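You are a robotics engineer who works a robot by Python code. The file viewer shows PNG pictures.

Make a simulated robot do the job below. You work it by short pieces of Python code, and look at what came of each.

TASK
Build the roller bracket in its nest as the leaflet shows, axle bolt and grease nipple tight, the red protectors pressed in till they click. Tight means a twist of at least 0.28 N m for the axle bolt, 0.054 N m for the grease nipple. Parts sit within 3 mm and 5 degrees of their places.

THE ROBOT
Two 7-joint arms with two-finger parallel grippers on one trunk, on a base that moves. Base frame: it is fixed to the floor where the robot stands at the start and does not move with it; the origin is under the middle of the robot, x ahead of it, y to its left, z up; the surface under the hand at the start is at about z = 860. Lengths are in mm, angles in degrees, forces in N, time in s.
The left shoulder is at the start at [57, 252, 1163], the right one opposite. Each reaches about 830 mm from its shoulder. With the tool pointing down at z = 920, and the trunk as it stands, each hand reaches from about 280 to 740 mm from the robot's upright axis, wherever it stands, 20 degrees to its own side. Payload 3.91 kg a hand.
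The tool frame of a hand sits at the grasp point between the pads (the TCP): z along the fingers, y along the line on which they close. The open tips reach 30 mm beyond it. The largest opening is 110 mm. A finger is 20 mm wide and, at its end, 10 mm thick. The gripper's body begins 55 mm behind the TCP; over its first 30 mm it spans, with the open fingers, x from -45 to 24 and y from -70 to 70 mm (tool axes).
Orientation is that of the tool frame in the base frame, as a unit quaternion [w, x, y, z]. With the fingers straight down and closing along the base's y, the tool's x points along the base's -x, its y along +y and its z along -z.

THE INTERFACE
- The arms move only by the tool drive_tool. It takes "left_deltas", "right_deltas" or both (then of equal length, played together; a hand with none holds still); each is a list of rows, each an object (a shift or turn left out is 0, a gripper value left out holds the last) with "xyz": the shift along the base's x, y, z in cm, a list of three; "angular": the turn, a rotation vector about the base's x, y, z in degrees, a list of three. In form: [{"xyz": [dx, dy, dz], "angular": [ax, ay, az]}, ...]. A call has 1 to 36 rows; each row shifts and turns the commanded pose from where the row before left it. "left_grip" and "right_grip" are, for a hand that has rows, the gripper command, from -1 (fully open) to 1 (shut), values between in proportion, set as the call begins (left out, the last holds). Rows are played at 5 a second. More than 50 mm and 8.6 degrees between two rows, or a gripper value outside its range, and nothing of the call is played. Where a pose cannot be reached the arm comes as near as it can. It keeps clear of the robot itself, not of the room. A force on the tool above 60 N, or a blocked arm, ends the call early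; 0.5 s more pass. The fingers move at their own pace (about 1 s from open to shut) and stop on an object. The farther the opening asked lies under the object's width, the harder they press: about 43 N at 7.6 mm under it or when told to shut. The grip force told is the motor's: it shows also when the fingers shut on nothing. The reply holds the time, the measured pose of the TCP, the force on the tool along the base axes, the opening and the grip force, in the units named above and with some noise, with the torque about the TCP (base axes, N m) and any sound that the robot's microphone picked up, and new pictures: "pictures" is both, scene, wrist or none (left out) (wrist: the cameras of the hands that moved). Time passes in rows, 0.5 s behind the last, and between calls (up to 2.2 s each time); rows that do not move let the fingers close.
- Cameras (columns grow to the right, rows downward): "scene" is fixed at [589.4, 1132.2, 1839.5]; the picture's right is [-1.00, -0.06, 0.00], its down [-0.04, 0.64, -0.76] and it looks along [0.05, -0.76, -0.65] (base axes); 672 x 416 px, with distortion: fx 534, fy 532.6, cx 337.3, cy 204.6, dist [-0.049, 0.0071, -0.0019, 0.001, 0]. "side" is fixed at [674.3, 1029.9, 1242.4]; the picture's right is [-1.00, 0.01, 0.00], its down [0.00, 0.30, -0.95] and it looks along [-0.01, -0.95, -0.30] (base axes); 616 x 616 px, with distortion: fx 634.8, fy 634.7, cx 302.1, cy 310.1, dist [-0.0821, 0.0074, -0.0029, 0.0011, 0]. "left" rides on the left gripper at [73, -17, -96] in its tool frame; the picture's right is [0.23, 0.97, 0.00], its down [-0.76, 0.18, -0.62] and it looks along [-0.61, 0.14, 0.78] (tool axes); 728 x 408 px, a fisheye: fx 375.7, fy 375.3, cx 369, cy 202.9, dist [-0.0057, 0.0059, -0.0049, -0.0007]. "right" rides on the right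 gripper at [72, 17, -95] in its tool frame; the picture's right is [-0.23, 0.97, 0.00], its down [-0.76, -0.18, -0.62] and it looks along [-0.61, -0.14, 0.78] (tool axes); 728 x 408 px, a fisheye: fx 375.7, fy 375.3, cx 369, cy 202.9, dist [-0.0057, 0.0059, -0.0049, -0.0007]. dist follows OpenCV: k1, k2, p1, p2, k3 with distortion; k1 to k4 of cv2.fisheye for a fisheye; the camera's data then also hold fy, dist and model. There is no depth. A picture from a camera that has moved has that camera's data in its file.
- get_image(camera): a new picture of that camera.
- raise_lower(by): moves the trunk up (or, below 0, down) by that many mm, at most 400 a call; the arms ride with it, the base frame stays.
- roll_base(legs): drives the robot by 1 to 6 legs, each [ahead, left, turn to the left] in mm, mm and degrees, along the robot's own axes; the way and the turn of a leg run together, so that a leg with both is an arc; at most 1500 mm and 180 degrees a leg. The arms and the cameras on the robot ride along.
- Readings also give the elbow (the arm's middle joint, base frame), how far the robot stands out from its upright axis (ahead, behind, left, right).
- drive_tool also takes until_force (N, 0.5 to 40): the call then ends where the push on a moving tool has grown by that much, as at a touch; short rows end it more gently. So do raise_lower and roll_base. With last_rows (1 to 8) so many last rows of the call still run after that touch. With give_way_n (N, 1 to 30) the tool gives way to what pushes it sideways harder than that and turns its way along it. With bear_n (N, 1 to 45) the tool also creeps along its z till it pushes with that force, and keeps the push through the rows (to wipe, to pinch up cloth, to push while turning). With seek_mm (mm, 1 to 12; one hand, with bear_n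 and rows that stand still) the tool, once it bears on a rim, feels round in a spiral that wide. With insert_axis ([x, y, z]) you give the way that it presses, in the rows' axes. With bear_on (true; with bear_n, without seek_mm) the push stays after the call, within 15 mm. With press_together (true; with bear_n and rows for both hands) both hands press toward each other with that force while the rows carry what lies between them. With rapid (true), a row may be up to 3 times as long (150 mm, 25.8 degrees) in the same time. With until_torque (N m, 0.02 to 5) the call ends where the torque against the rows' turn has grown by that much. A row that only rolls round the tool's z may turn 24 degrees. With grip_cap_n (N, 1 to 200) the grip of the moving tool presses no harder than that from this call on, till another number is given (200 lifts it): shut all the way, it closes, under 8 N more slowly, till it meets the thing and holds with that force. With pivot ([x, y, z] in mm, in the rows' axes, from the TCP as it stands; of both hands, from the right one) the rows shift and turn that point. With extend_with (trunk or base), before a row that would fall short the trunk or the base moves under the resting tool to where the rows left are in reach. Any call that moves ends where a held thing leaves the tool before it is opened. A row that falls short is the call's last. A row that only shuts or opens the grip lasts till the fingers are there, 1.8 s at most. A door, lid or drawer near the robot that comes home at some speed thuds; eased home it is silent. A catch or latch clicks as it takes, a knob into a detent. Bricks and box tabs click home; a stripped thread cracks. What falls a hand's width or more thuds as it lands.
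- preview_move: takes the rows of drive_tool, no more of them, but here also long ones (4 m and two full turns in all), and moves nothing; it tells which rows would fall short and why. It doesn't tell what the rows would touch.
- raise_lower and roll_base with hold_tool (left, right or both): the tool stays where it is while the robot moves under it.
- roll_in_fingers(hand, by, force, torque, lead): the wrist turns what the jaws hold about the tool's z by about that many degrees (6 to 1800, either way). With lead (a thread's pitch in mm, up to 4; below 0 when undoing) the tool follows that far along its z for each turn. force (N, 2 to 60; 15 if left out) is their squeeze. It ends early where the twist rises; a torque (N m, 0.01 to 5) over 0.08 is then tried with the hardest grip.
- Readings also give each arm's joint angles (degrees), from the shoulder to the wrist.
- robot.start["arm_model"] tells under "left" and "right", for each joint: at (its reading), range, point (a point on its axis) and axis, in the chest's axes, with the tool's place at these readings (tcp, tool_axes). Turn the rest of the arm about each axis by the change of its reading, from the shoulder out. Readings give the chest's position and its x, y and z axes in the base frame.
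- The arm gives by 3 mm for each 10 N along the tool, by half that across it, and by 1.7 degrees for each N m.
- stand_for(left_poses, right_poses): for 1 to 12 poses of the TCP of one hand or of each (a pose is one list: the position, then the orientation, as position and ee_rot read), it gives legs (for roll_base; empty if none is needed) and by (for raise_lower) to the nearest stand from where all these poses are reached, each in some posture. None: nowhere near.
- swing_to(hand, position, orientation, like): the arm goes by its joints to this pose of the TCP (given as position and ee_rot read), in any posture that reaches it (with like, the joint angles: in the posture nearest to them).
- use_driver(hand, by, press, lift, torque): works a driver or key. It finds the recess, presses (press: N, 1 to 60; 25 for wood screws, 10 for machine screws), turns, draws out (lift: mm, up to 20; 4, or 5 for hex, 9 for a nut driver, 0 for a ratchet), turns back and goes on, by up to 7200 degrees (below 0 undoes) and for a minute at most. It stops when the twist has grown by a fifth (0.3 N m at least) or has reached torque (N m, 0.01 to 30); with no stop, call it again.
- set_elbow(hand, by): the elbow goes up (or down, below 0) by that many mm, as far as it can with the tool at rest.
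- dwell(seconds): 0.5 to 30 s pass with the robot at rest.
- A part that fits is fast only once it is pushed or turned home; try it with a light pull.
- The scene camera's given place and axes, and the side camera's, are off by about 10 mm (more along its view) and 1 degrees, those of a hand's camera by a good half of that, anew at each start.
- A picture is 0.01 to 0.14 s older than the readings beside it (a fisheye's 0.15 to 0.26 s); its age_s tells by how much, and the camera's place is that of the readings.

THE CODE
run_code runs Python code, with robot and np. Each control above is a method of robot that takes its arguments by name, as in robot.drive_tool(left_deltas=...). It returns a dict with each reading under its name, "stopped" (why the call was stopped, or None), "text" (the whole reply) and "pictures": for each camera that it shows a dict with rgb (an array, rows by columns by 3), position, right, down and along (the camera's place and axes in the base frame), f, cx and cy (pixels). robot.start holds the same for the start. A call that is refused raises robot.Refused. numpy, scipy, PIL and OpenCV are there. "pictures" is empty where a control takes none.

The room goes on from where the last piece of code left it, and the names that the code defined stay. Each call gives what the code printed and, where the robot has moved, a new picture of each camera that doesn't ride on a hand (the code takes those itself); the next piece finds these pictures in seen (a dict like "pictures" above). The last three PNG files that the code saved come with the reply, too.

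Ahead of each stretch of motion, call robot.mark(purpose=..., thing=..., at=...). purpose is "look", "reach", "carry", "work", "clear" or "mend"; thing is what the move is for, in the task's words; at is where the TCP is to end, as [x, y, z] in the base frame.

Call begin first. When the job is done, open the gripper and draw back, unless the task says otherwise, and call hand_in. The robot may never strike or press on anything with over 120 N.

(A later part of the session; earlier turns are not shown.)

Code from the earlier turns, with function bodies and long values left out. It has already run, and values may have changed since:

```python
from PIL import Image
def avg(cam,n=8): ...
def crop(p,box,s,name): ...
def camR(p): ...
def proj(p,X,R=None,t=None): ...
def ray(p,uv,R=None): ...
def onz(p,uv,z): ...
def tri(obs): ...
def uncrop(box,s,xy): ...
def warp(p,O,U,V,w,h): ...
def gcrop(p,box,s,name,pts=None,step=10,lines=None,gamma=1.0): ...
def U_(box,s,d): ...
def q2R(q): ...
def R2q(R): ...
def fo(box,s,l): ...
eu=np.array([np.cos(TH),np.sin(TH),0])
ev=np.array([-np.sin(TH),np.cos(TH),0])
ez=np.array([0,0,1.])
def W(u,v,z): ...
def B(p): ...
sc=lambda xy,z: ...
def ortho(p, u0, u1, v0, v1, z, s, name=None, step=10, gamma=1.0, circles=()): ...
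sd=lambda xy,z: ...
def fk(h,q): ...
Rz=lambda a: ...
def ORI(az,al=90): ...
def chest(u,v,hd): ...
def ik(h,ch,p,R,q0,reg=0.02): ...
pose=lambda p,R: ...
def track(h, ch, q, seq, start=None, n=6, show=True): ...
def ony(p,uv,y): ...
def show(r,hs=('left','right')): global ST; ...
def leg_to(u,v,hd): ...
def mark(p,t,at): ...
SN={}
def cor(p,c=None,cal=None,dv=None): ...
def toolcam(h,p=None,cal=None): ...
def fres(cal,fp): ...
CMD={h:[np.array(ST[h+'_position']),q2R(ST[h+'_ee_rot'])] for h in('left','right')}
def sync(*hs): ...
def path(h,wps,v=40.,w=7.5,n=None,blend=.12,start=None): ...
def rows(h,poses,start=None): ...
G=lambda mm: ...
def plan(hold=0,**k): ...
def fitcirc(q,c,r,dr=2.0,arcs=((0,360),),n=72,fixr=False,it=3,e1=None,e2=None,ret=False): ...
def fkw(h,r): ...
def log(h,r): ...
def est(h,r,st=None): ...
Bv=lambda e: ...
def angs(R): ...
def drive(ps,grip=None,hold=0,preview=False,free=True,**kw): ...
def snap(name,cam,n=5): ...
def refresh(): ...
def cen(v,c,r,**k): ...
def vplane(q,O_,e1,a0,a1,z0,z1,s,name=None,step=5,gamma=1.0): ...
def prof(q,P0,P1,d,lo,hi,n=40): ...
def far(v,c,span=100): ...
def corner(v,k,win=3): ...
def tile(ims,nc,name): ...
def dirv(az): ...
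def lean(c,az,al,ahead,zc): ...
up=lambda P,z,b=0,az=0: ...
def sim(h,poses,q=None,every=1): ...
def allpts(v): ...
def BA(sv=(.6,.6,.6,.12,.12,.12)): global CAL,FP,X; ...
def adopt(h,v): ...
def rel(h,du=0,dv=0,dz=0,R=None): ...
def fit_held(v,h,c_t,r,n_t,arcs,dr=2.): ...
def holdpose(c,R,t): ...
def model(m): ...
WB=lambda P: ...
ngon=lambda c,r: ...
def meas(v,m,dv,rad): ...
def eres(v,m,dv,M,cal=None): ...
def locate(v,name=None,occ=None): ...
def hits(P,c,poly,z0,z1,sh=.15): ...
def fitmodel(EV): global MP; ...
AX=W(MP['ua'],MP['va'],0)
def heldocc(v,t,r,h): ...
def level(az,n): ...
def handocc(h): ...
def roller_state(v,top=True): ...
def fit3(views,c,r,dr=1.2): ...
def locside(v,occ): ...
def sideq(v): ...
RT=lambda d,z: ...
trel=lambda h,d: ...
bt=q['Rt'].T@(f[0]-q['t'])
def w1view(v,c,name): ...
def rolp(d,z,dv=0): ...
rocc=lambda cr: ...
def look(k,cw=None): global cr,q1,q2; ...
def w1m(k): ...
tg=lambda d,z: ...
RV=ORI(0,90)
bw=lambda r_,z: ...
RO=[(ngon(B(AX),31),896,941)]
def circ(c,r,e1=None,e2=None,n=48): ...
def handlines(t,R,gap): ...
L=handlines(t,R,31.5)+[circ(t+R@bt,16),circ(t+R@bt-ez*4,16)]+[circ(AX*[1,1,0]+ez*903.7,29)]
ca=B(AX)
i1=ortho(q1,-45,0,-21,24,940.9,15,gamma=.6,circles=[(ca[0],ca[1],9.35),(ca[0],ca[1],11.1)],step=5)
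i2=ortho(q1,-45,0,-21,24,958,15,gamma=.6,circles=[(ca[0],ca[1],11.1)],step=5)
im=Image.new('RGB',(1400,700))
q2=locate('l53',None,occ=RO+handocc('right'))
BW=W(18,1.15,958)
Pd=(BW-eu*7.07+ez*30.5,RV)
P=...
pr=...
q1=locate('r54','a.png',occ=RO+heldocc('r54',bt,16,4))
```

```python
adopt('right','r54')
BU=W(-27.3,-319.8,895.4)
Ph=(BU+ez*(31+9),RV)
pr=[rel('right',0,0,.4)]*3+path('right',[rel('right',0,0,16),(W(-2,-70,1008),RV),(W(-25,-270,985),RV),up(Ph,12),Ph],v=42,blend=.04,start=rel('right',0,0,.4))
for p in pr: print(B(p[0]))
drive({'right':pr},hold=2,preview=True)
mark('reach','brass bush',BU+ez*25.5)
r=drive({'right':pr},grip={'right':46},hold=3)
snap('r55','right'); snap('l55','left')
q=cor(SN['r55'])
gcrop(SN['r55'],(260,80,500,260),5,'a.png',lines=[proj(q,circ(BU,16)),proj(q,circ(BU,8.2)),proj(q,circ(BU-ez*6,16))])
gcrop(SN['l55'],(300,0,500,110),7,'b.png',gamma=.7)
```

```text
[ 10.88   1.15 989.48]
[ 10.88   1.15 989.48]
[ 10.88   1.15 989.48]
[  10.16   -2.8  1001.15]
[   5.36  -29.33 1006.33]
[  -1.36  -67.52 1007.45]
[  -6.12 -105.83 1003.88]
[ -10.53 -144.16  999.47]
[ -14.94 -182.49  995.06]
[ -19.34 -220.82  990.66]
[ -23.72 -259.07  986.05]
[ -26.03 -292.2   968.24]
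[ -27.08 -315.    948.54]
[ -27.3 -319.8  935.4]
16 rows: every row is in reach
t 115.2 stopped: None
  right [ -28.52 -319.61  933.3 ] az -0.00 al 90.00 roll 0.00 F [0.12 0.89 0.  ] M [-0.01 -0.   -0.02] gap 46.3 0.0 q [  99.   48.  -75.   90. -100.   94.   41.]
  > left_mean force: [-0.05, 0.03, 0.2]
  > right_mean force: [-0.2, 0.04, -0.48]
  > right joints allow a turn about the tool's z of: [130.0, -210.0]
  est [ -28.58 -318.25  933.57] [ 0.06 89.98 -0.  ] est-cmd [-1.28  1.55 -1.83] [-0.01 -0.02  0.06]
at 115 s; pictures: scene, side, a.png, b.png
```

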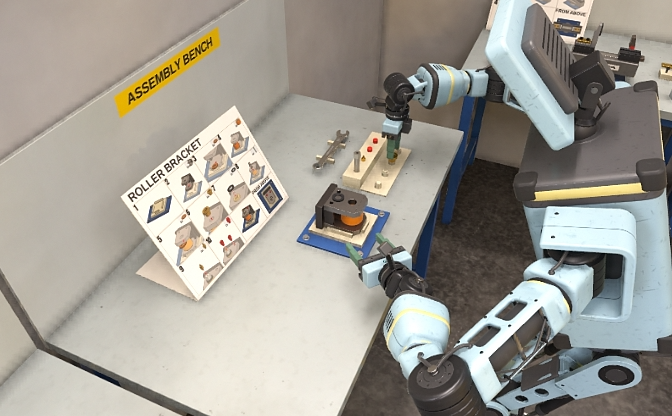

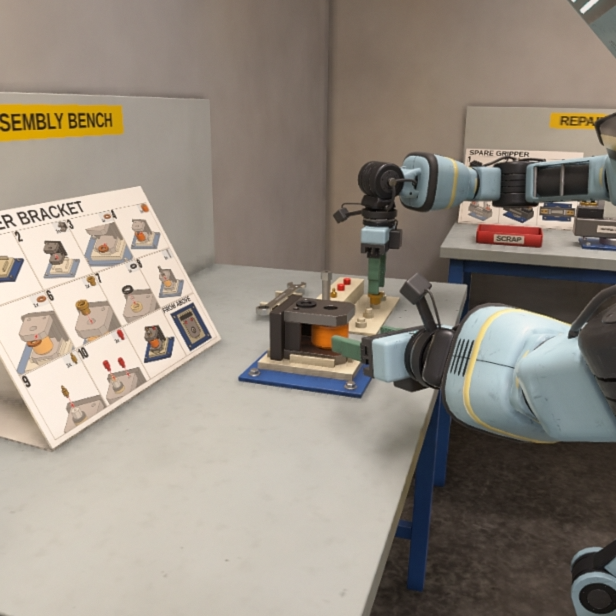

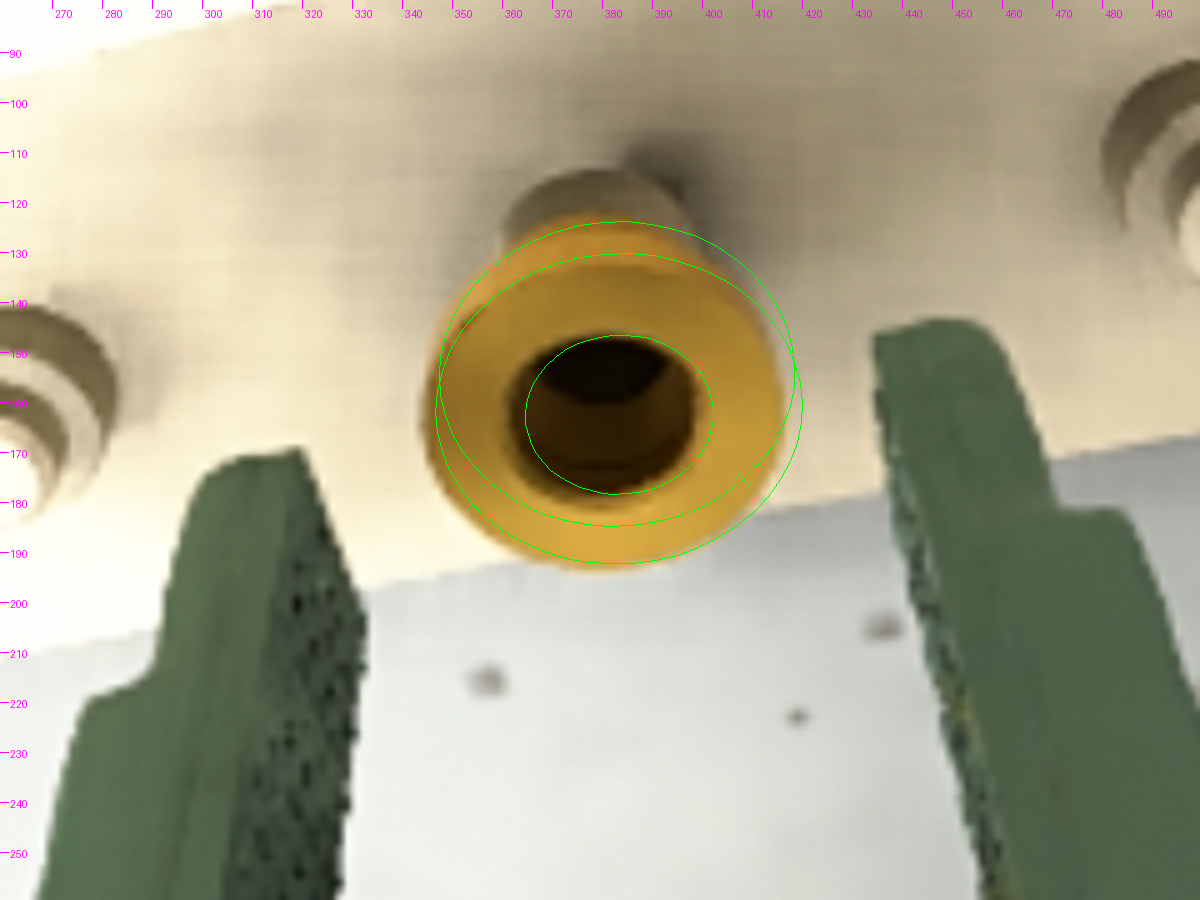

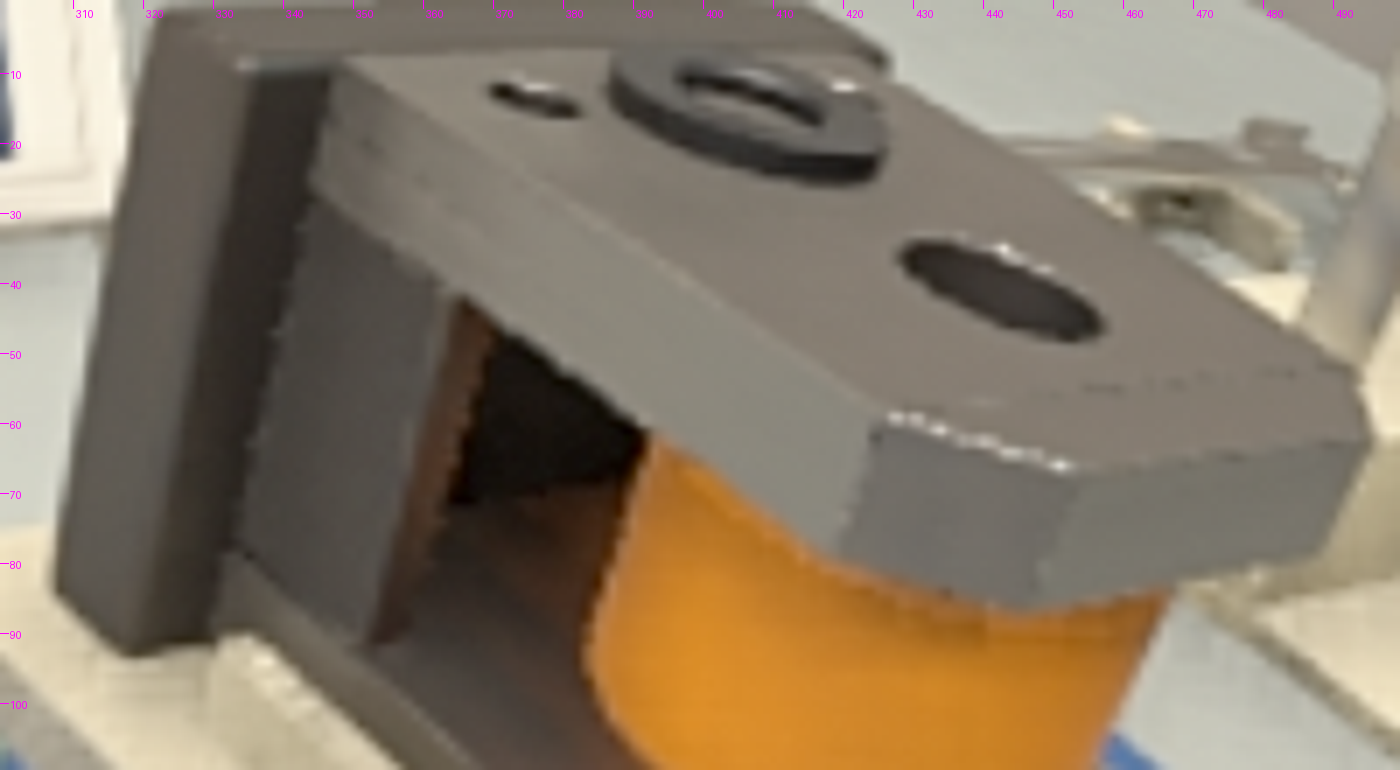

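```python
f=fitcirc(q,BU+ev*1.4-eu*.6,16,dr=1.5,arcs=((80,280),),n=160); print(B(f[0]),f[1:])
g=fitcirc(q,f[0],8.5,dr=1.2,n=160); print(B(g[0]),g[1:])
c=f[0]
gcrop(SN['r55'],(330,100,430,200),9,'a.png',lines=[proj(q,circ(c,f[1])),proj(q,circ(c-ez*6,f[1])),proj(q,circ(c-ez*21,10.8))],gamma=1.3)
gcrop(SN['r55'],(330,100,430,200),9,'b.png',gamma=1.3)
Image.fromarray(SN['r55']['rgb']).resize((1456,816),Image.BICUBIC).save('c.png')
print('in tool',q['Rt'].T@(c-q['t']))
```

```text
[ -27.82 -318.29  895.4 ] (np.float64(15.864623771678271), 0.07028022463841133)
[ -26.97 -318.4   895.4 ] (np.float64(8.203333633884387), 0.14559934673318864)
in tool [ 0.74  0.09 38.17]
at 115 s; pictures: a.png, b.png, c.png
```

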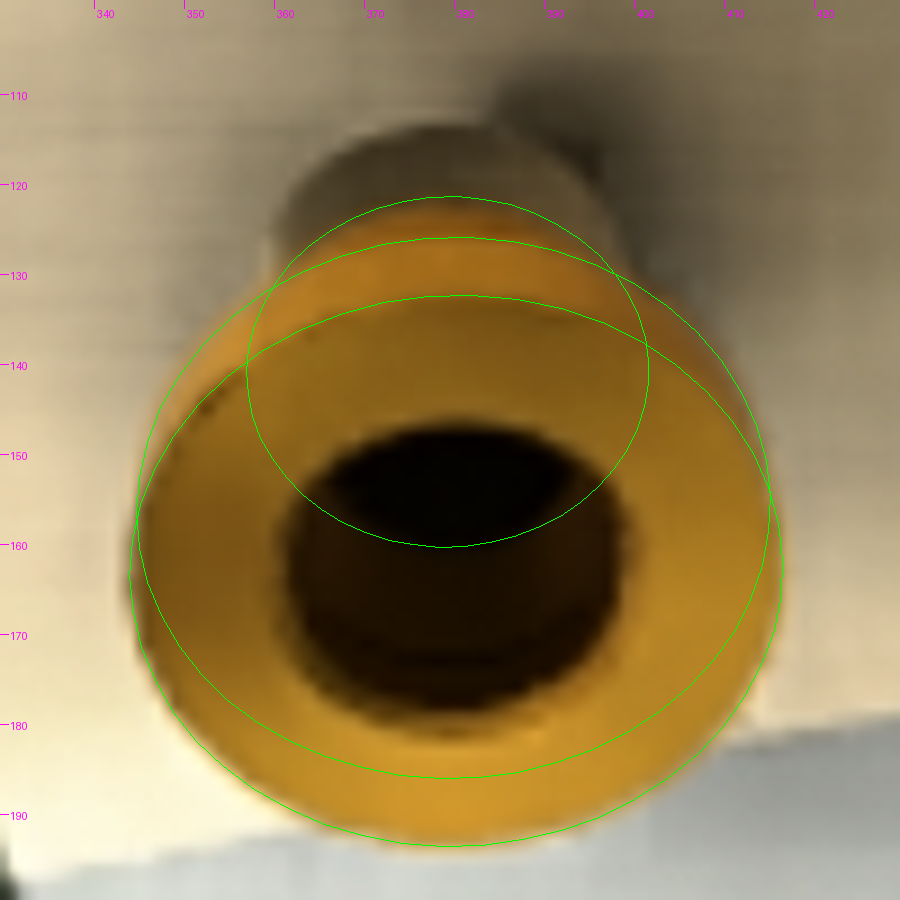

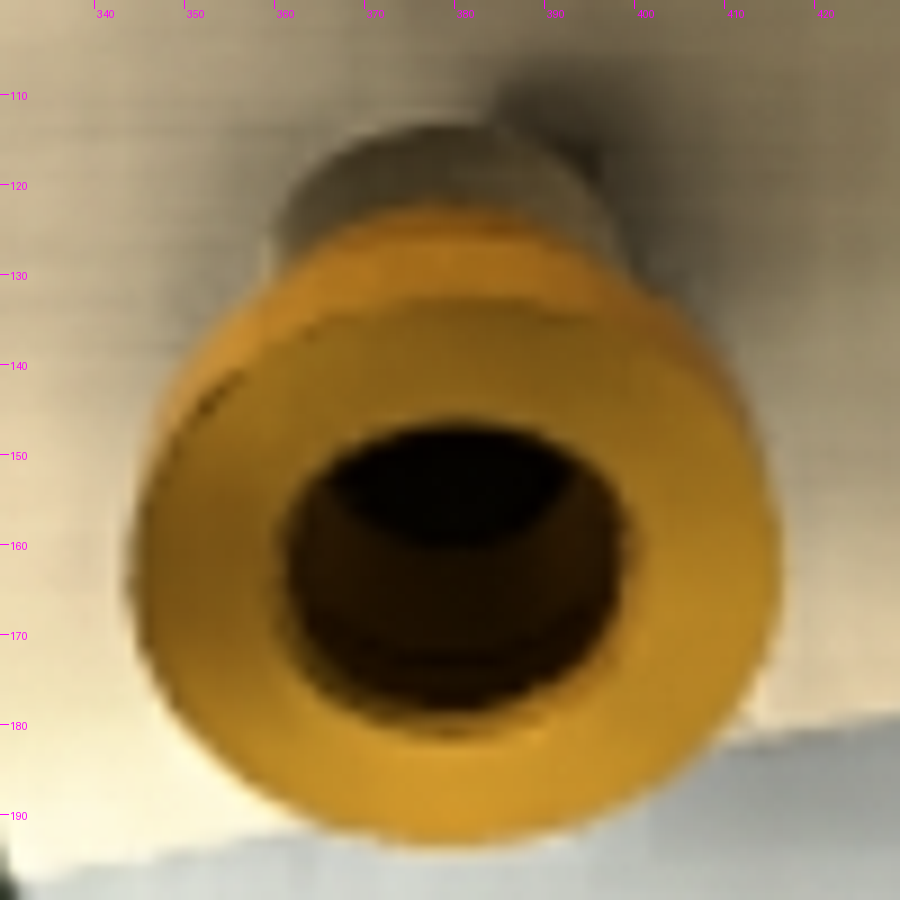

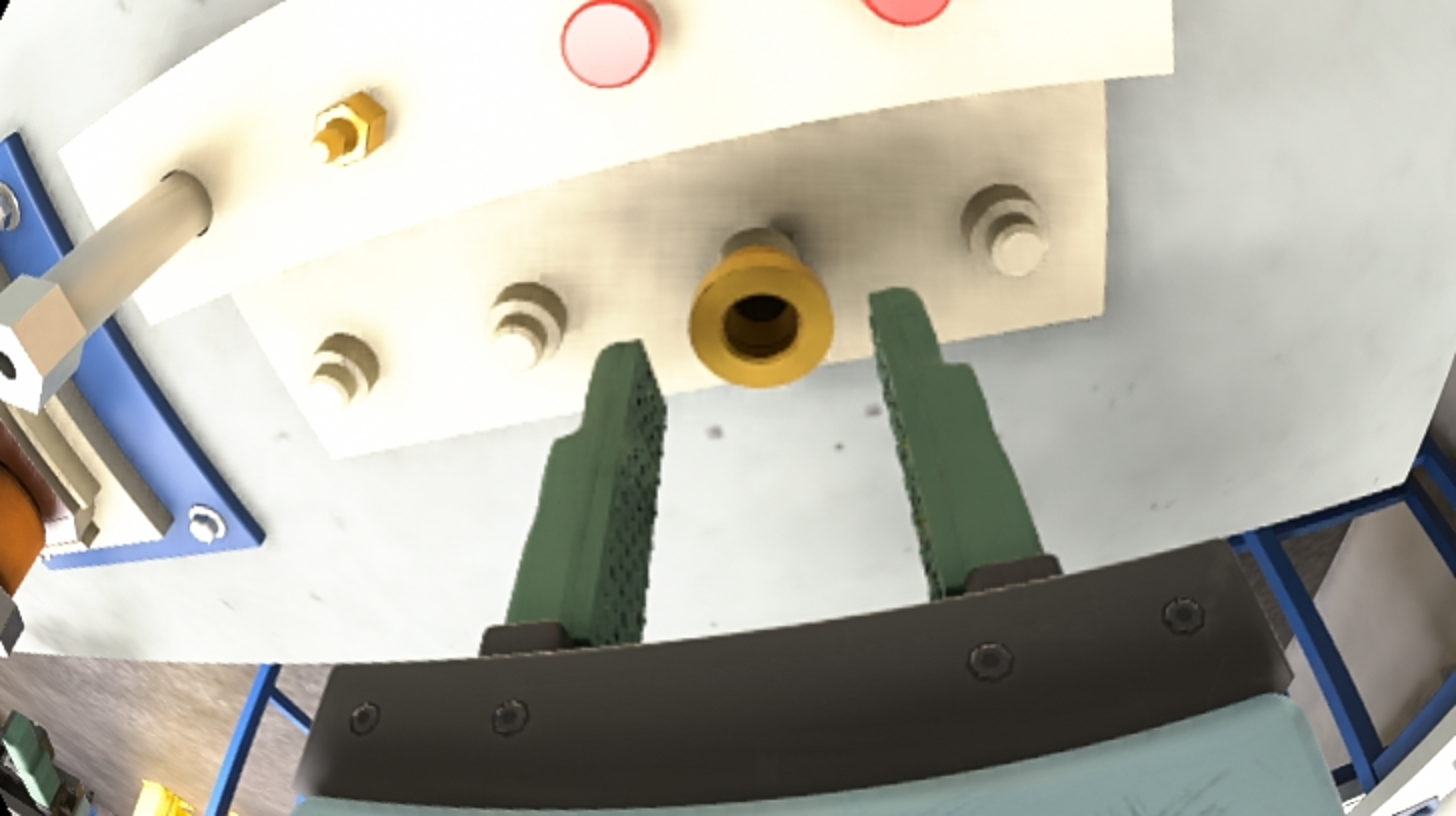

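```python
CMD['right']=[q['t'].copy(),q['Rt'].copy()]
Pg=(q['t']+q['Rt']@np.array([.5,.1,12.9]),RV)
r=drive({'right':path('right',[Pg],v=6)},grip={'right':40},free=False)
r=drive({'right':[]},grip={'right':0},hold=1,free=False,grip_cap_n=22)
snap('r56','right'); q=cor(SN['r56'])
f=fitcirc(q,c,15.9,dr=1.5,arcs=((120,240),(-50,50)),n=160); print(B(f[0]),f[1:],q['Rt'].T@(f[0]-q['t']))
gcrop(SN['r56'],(290,100,470,240),6,'a.png',lines=[proj(q,circ(f[0],f[1])),proj(q,circ(f[0]-ez*6,f[1]))])
```

```text
t 116.5 stopped: None
  right [ -28.65 -319.55  920.7 ] az -0.00 al 90.00 roll 0.00 F [-0.57 -0.2  -0.2 ] M [ 0.02 -0.    0.  ] gap 39.0 0.0 q [  98.   48.  -75.   89. -101.   93.   40.]
  > right joints allow a turn about the tool's z of: [130.0, -210.0]
  est [ -28.33 -318.41  920.46] [-0.01 90.05  0.01] est-cmd [-0.26 -0.08 -0.2 ] [ 0.    0.05 -0.01]
t 117.3 stopped: None
  right [ -28.65 -319.55  920.8 ] az -0.00 al 90.00 roll 0.00 F [ 0.2  -0.88  0.9 ] M [0.03 0.   0.  ] gap 31.0 19.8 q [  98.   48.  -75.   89. -101.   93.   40.]
  > left_mean force: [-0.2, 0.2, 0.12]
  > right_mean force: [0.18, -0.06, 0.39]
  > right joints allow a turn about the tool's z of: [130.0, -210.0]
  est [ -28.59 -318.    920.47] [ 0.08 90.03  0.  ] est-cmd [-0.52  0.32 -0.19] [0.01 0.03 0.08]
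[ -28.1  -317.92  895.4 ] (np.float64(15.867070704110766), 0.09860591781843375) [ 0.48 -0.09 25.07]
at 117 s; pictures: scene, side, a.png
```

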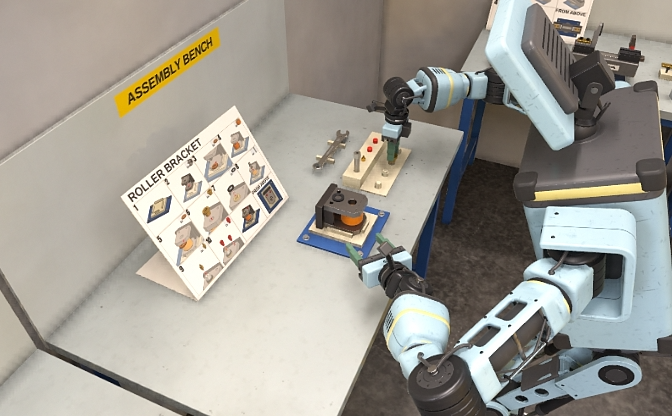

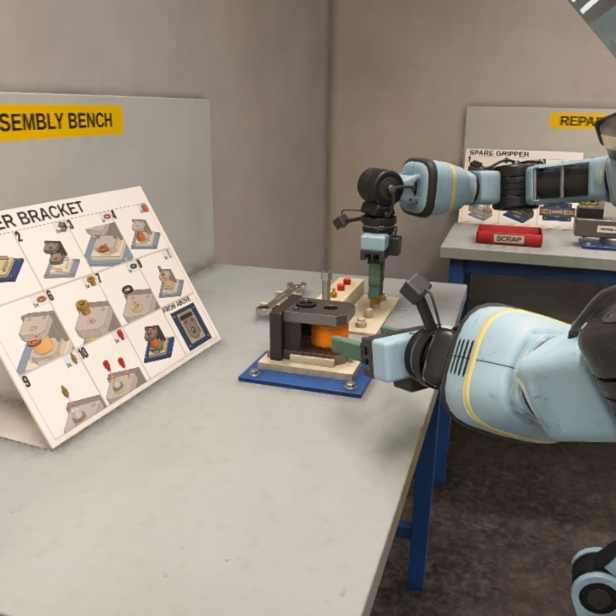

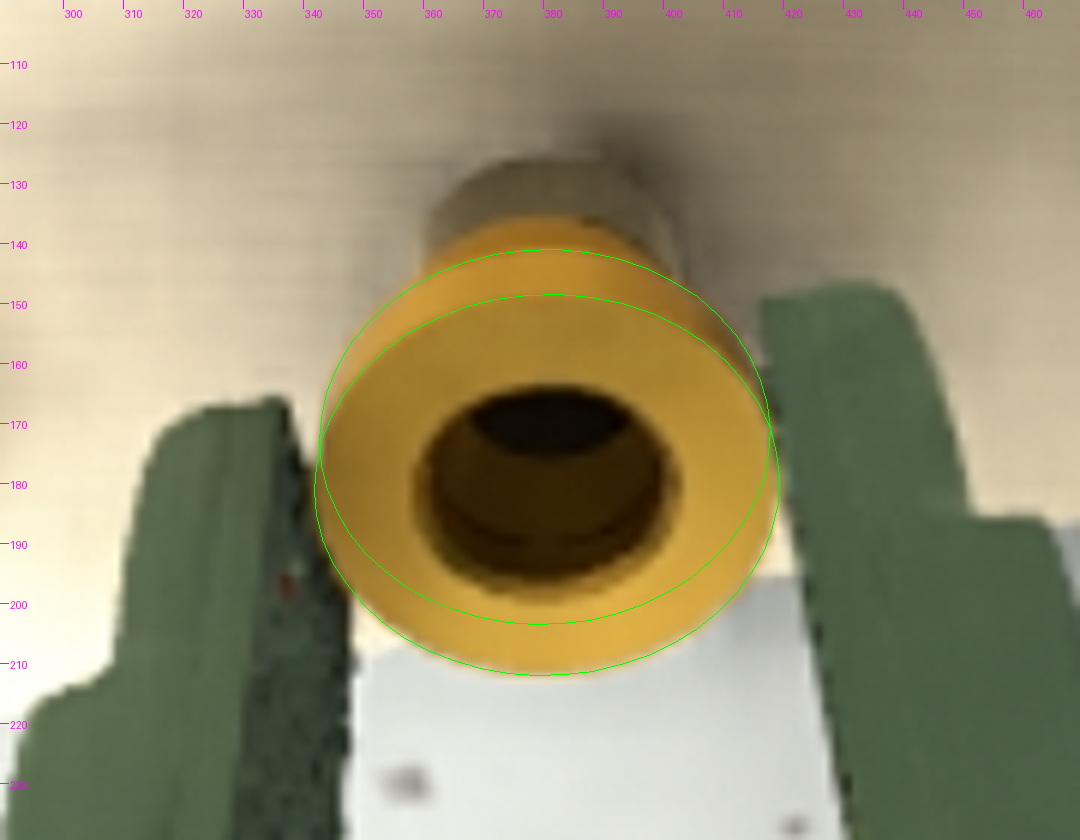

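```python
ut=np.array([.2,-.15,25.5]); OFF=.8*eu-1.25*ev+.9*ez
AT=AX*[1,1,0]+ez*958
Ps=holdpose(AT+ez*6,RV,ut); Ph=(Ps[0]+ez*19-OFF,RV)
pr=[rel('right',0,0,5),rel('right',0,0,16)]+path('right',[rel('right',0,0,34),(W(-27,-230,1000),RV),(W(-23,-80,1022),RV),up(Ph,12),Ph],v=42,blend=.04,start=rel('right',0,0,16))
for p in pr: print(B(p[0]))
mark('carry','brass bush',Ps[0])
r=drive({'right':pr},hold=3)
snap('r57','right'); snap('l57','left'); snap('s57','side')
BO=[(ngon(B(BW),18.5),958,963)]
q=locate('r57',None,occ=RO+BO+heldocc('r57',ut,16,21))
c=q['t']+q['Rt']@ut; print('bush',B(c))
f=fitcirc(q,c,15.9,dr=1.5,arcs=((120,240),(-50,50)),n=160); print(B(f[0]),f[1:],q['Rt'].T@(f[0]-q['t']))
LL=[circ(c,15.93),circ(c-ez*6,15.93),circ(c-ez*21,10.8),circ(AT,11.1)]
gcrop(SN['r57'],(270,20,490,240),4,'a.png',lines=[proj(q,l) for l in LL])
q2=locate('l57',None,occ=RO+BO+handocc('right')+heldocc('r57',ut,16,21))
gcrop(SN['l57'],(370,0,500,80),10,'b.png',gamma=.7,lines=[proj(q2,l) for l in LL])
gcrop(SN['s57'],(300,270,370,320),14,'c.png',gamma=.7,lines=[proj(sideq('s57'),l) for l in LL])
```

```text
[ -28.07 -318.33  925.67]
[ -28.07 -318.33  936.67]
[ -28.04 -315.74  950.54]
[ -27.77 -293.09  967.62]
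[ -27.35 -258.71  985.26]
[ -26.81 -223.55 1000.45]
[ -25.81 -185.48 1006.53]
[ -24.79 -147.26 1012.13]
[ -23.77 -109.04 1017.74]
[ -22.9   -70.72 1021.6 ]
[ -22.43  -32.11 1020.6 ]
[ -22.1    -3.71 1017.27]
[ -22.03    2.25 1007.6 ]
t 120.6 stopped: None
  right [ -21.66    0.78 1008.9 ] az -0.00 al 90.00 roll 0.00 F [-0.56 -0.51 -0.4 ] M [-0.02  0.03 -0.04] gap 31.0 20.2 q [112.   2. -80.  66. -96.  98.  63.]
  > left_mean force: [0.42, -0.07, -0.1]
  > right_mean force: [0.46, -0.05, -0.42]
  > right joints allow a turn about the tool's z of: [110.0, -230.0]
  est [ -21.16    1.85 1009.49] [ 0.08 89.96 -0.03] est-cmd [ 0.86 -0.4   1.89] [ 0.02 -0.04  0.08]
r57 dv [ 0.27 -0.01  1.14] [-0.07  0.03  0.01] n 109 med 0.31 tcp [ -20.89    1.85 1010.63] [ 0.06 89.96  0.02]
bush [-20.68   1.99 985.13]
[-20.67   2.   985.13] (np.float64(15.931439869557826), 0.09918146203315104) [ 0.21 -0.17 25.5 ]
l57 dv [-0.75  0.78 -0.6 ] [-0.    0.06  0.01] n 227 med 0.33 tcp [-118.1   144.31  963.5 ] [-41.9    9.03   0.11]
at 121 s; pictures: scene, side, a.png, b.png, c.png
```

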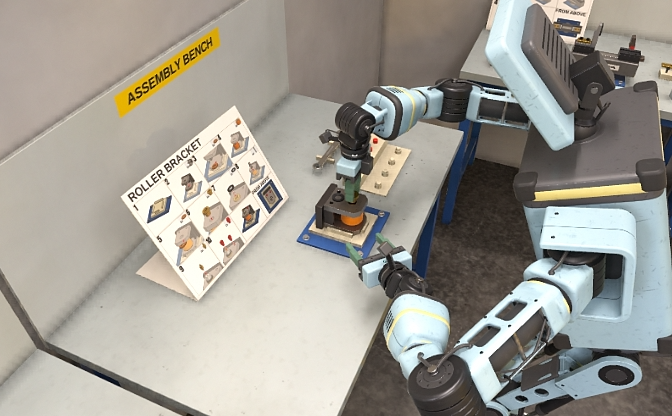

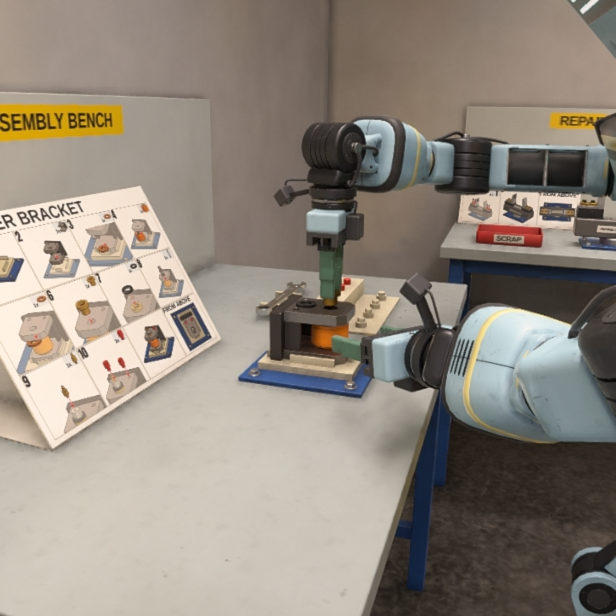

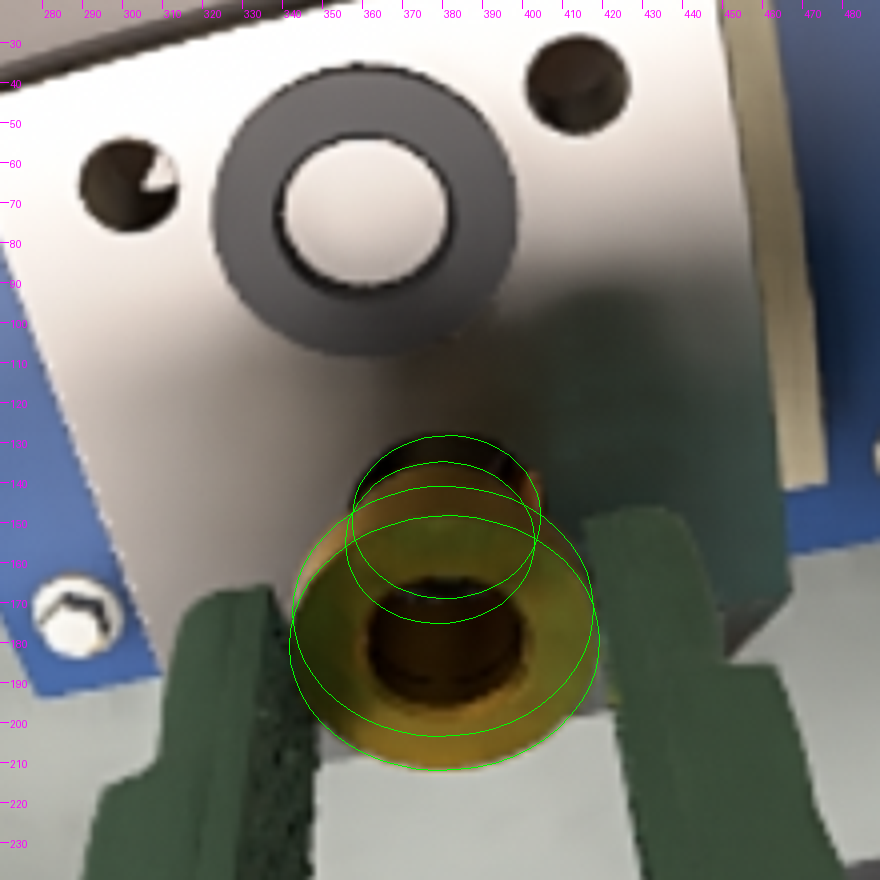

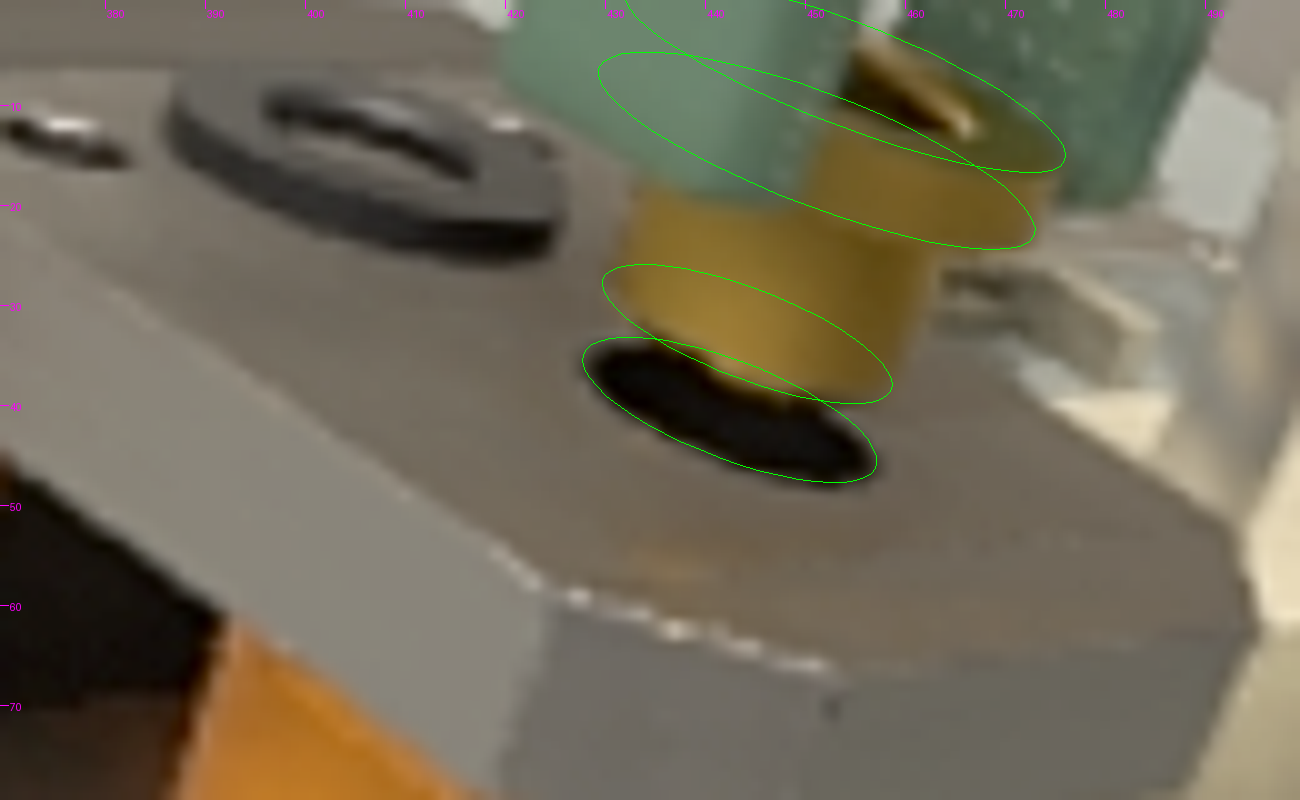

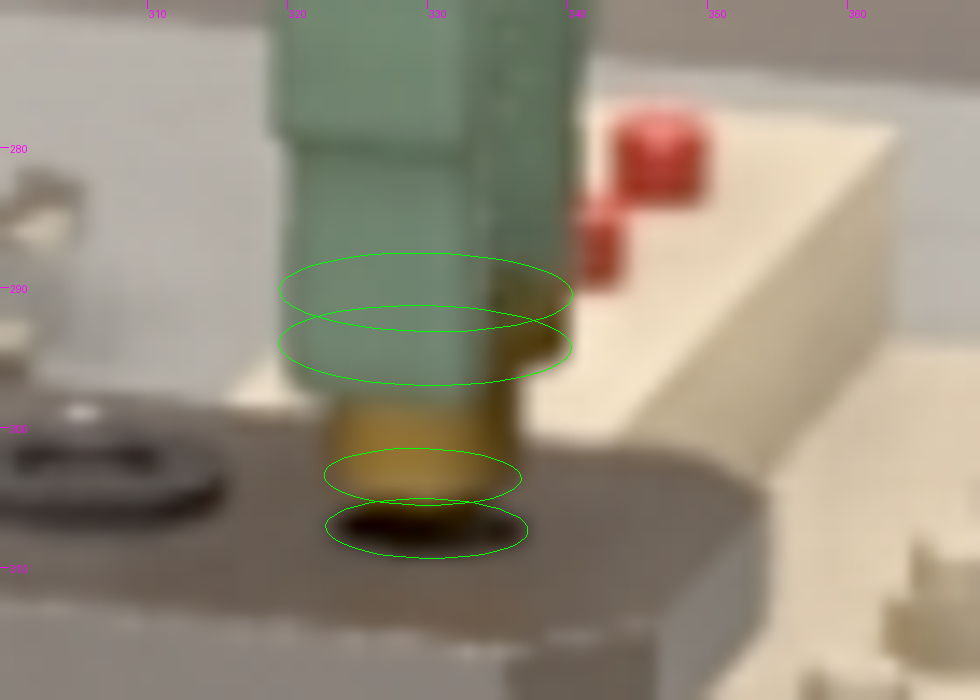

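```python
adopt('right','r57')
P0=rel('right',-.2,-.7,-3.5); P1=rel('right',-.2,-.7,-23)
r=drive({'right':[P0]+path('right',[P1],v=4.5,start=P0)},hold=2,free=False,until_force=7)
snap('r58','right'); snap('l58','left'); snap('s58','side')
q=locate('r58',None,occ=RO+BO+heldocc('r58',ut,16,21))
c=q['t']+q['Rt']@ut; print('bush',B(c))
LL=[circ(AT+ez*6,15.93),circ(AT,15.93)]
gcrop(SN['r58'],(270,20,490,240),4,'a.png',lines=[proj(q,l) for l in LL])
q2=locate('l58',None,occ=RO+BO+handocc('right')+heldocc('r58',ut,16,21))
gcrop(SN['l58'],(370,0,500,80),10,'b.png',gamma=.7,lines=[proj(q2,l) for l in LL])
```

```text
t 122.6 stopped: None
  right [-21.85   1.03 990.1 ] az -0.00 al 89.89 roll -0.02 F [0.37 0.76 5.4 ] M [-0.02  0.03 -0.02] gap 31.0 20.3 q [111.   3. -81.  66. -97.  97.  63.]
  > left_mean force: [-0.12, 0.11, -0.33]
  > right_mean force: [0.16, -0.15, 5.43]
  > right joints allow a turn about the tool's z of: [110.0, -230.0]
  est [-21.23   0.08 989.25] [-0.02 89.93 -0.04] est-cmd [-0.13 -1.07  1.62] [ 0.04 -0.05 -0.08]
r58 dv [0.46 0.56 0.52] [-0.06  0.01  0.02] n 113 med 0.28 tcp [-20.76   0.63 989.77] [ 0.   89.91  0.02]
bush [-20.52   0.77 964.27]
l58 dv [-0.87  0.9  -1.02] [0.01 0.02 0.01] n 217 med 0.34 tcp [-118.54  144.4   963.38] [-41.88   9.01   0.11]
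at 123 s; pictures: scene, side, a.png, b.png
```

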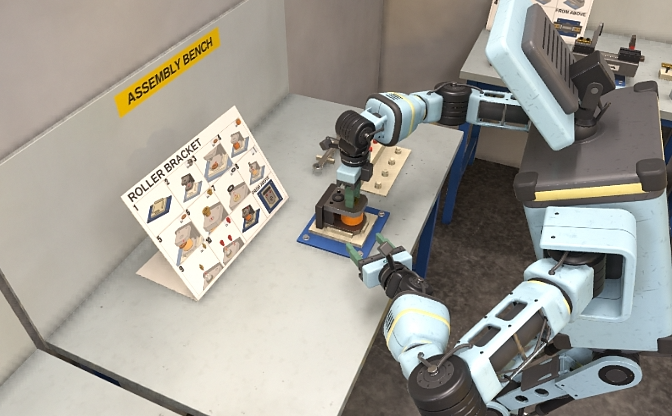

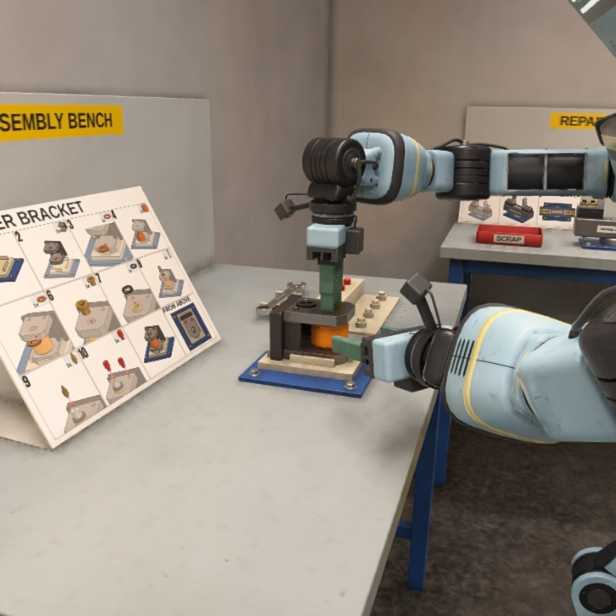

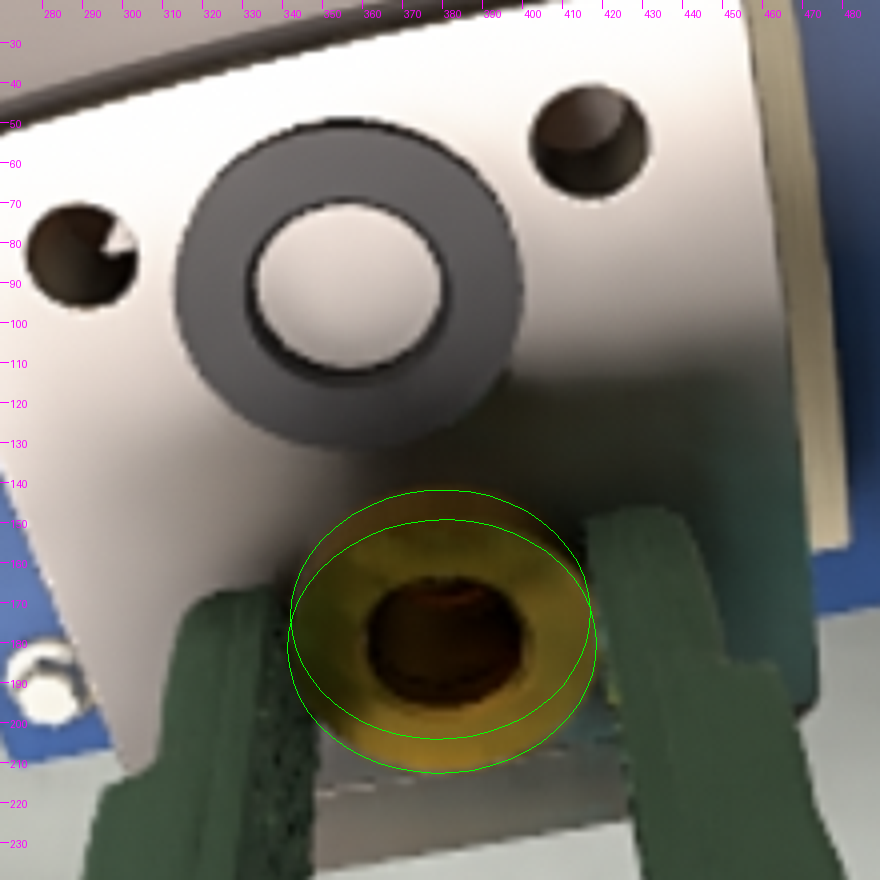

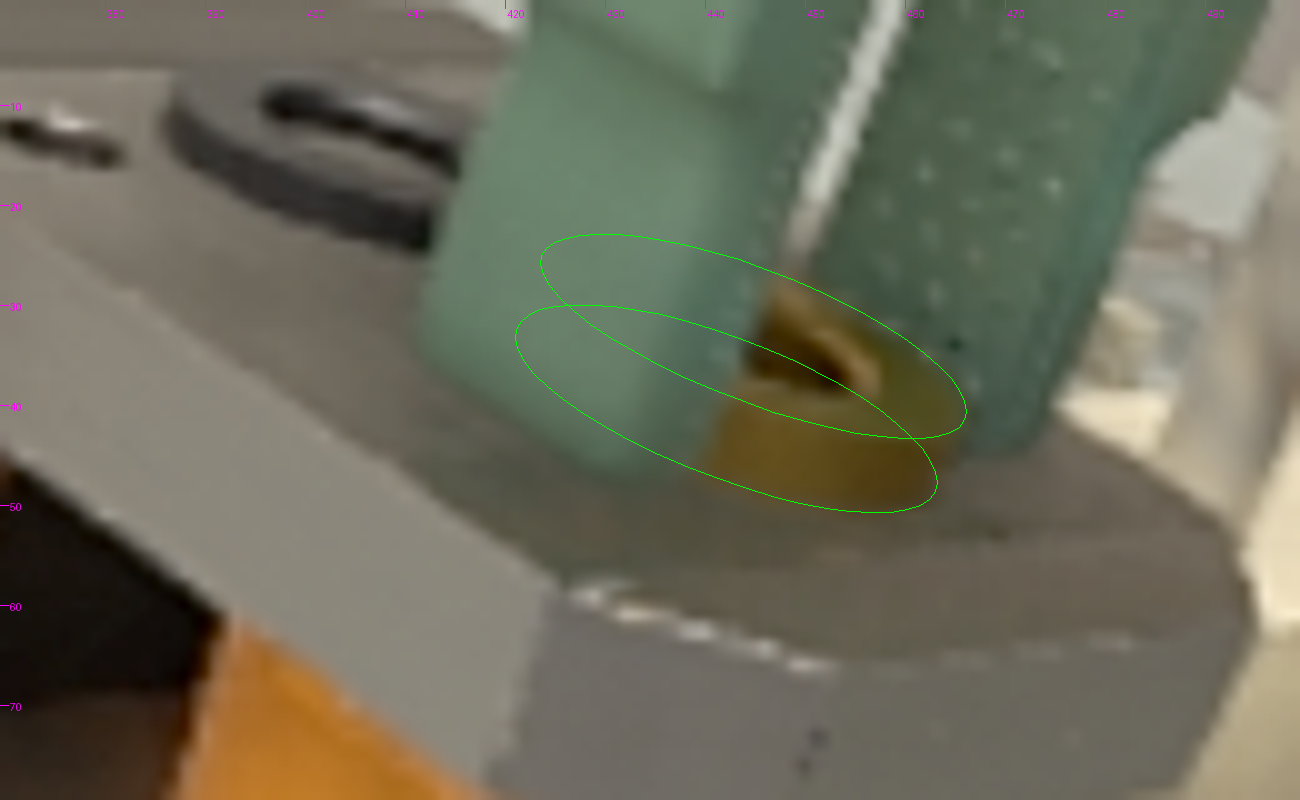

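```python
f=fitcirc(q,BW+ez*3.8,16,dr=2,arcs=((70,200),(250,290)),n=160); print(B(f[0]),f[1:])
g=fitcirc(q,f[0],8.6,dr=1.2,arcs=((-60,60),),n=160,fixr=True); print(B(g[0]),g[1:])
BWc=f[0]
CMD['right']=[q['t']*[1,1,0]+ez*CMD['right'][0][2],q['Rt'].copy()]
Pg=(BWc*[1,1,0]-RV@np.array([.2,-.15,0])+ez*989.2,RV)
mark('reach','black washer',Pg[0])
P0=rel('right',0,0,2.2)
pr=[P0,P0]+path('right',[rel('right',3,0,5.5),up(Pg,3.5,3),Pg],v=11,start=P0,blend=.05)
r=drive({'right':pr},grip={'right':43},hold=2,free=False)
snap('r59','right'); q=locate('r59',None,occ=RO+BO+[(ngon(B(AX),18.5),958,965)])
gcrop(SN['r59'],(270,60,490,280),4,'a.png',lines=[proj(q,l) for l in LL+[circ(BWc,16)]],gamma=.7)
```

```text
[ 18.35   1.14 961.8 ] (np.float64(16.027529926871342), 0.06885395771771918)
[ 18.62   1.1  961.8 ] (8.6, 0.062070123917475684)
t 124.7 stopped: None
  right [ 17.32   2.15 988.1 ] az 0.11 al 90.45 roll 0.08 F [-1.07 -0.9   2.7 ] M [ 0.05 -0.02  0.04] gap 42.7 0.0 q [112.  -3. -81.  50. -97.  96.  53.]
  > left_mean force: [0.29, -0.66, -0.19]
  > right_mean force: [-1.03, -0.52, 1.5]
  > right joints allow a turn about the tool's z of: [120.0, -220.0]
  est [ 17.55   0.79 989.14] [ 0.06 90.31  0.13] est-cmd [-0.59 -0.2  -0.06] [-0.02  0.34  0.06]
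r59 dv [-0.03  0.57  0.14] [-0.02  0.04  0.03] n 88 med 0.25 tcp [ 17.52   1.36 989.28] [ 0.07 90.41  0.15]
at 125 s; pictures: scene, side, a.png
```

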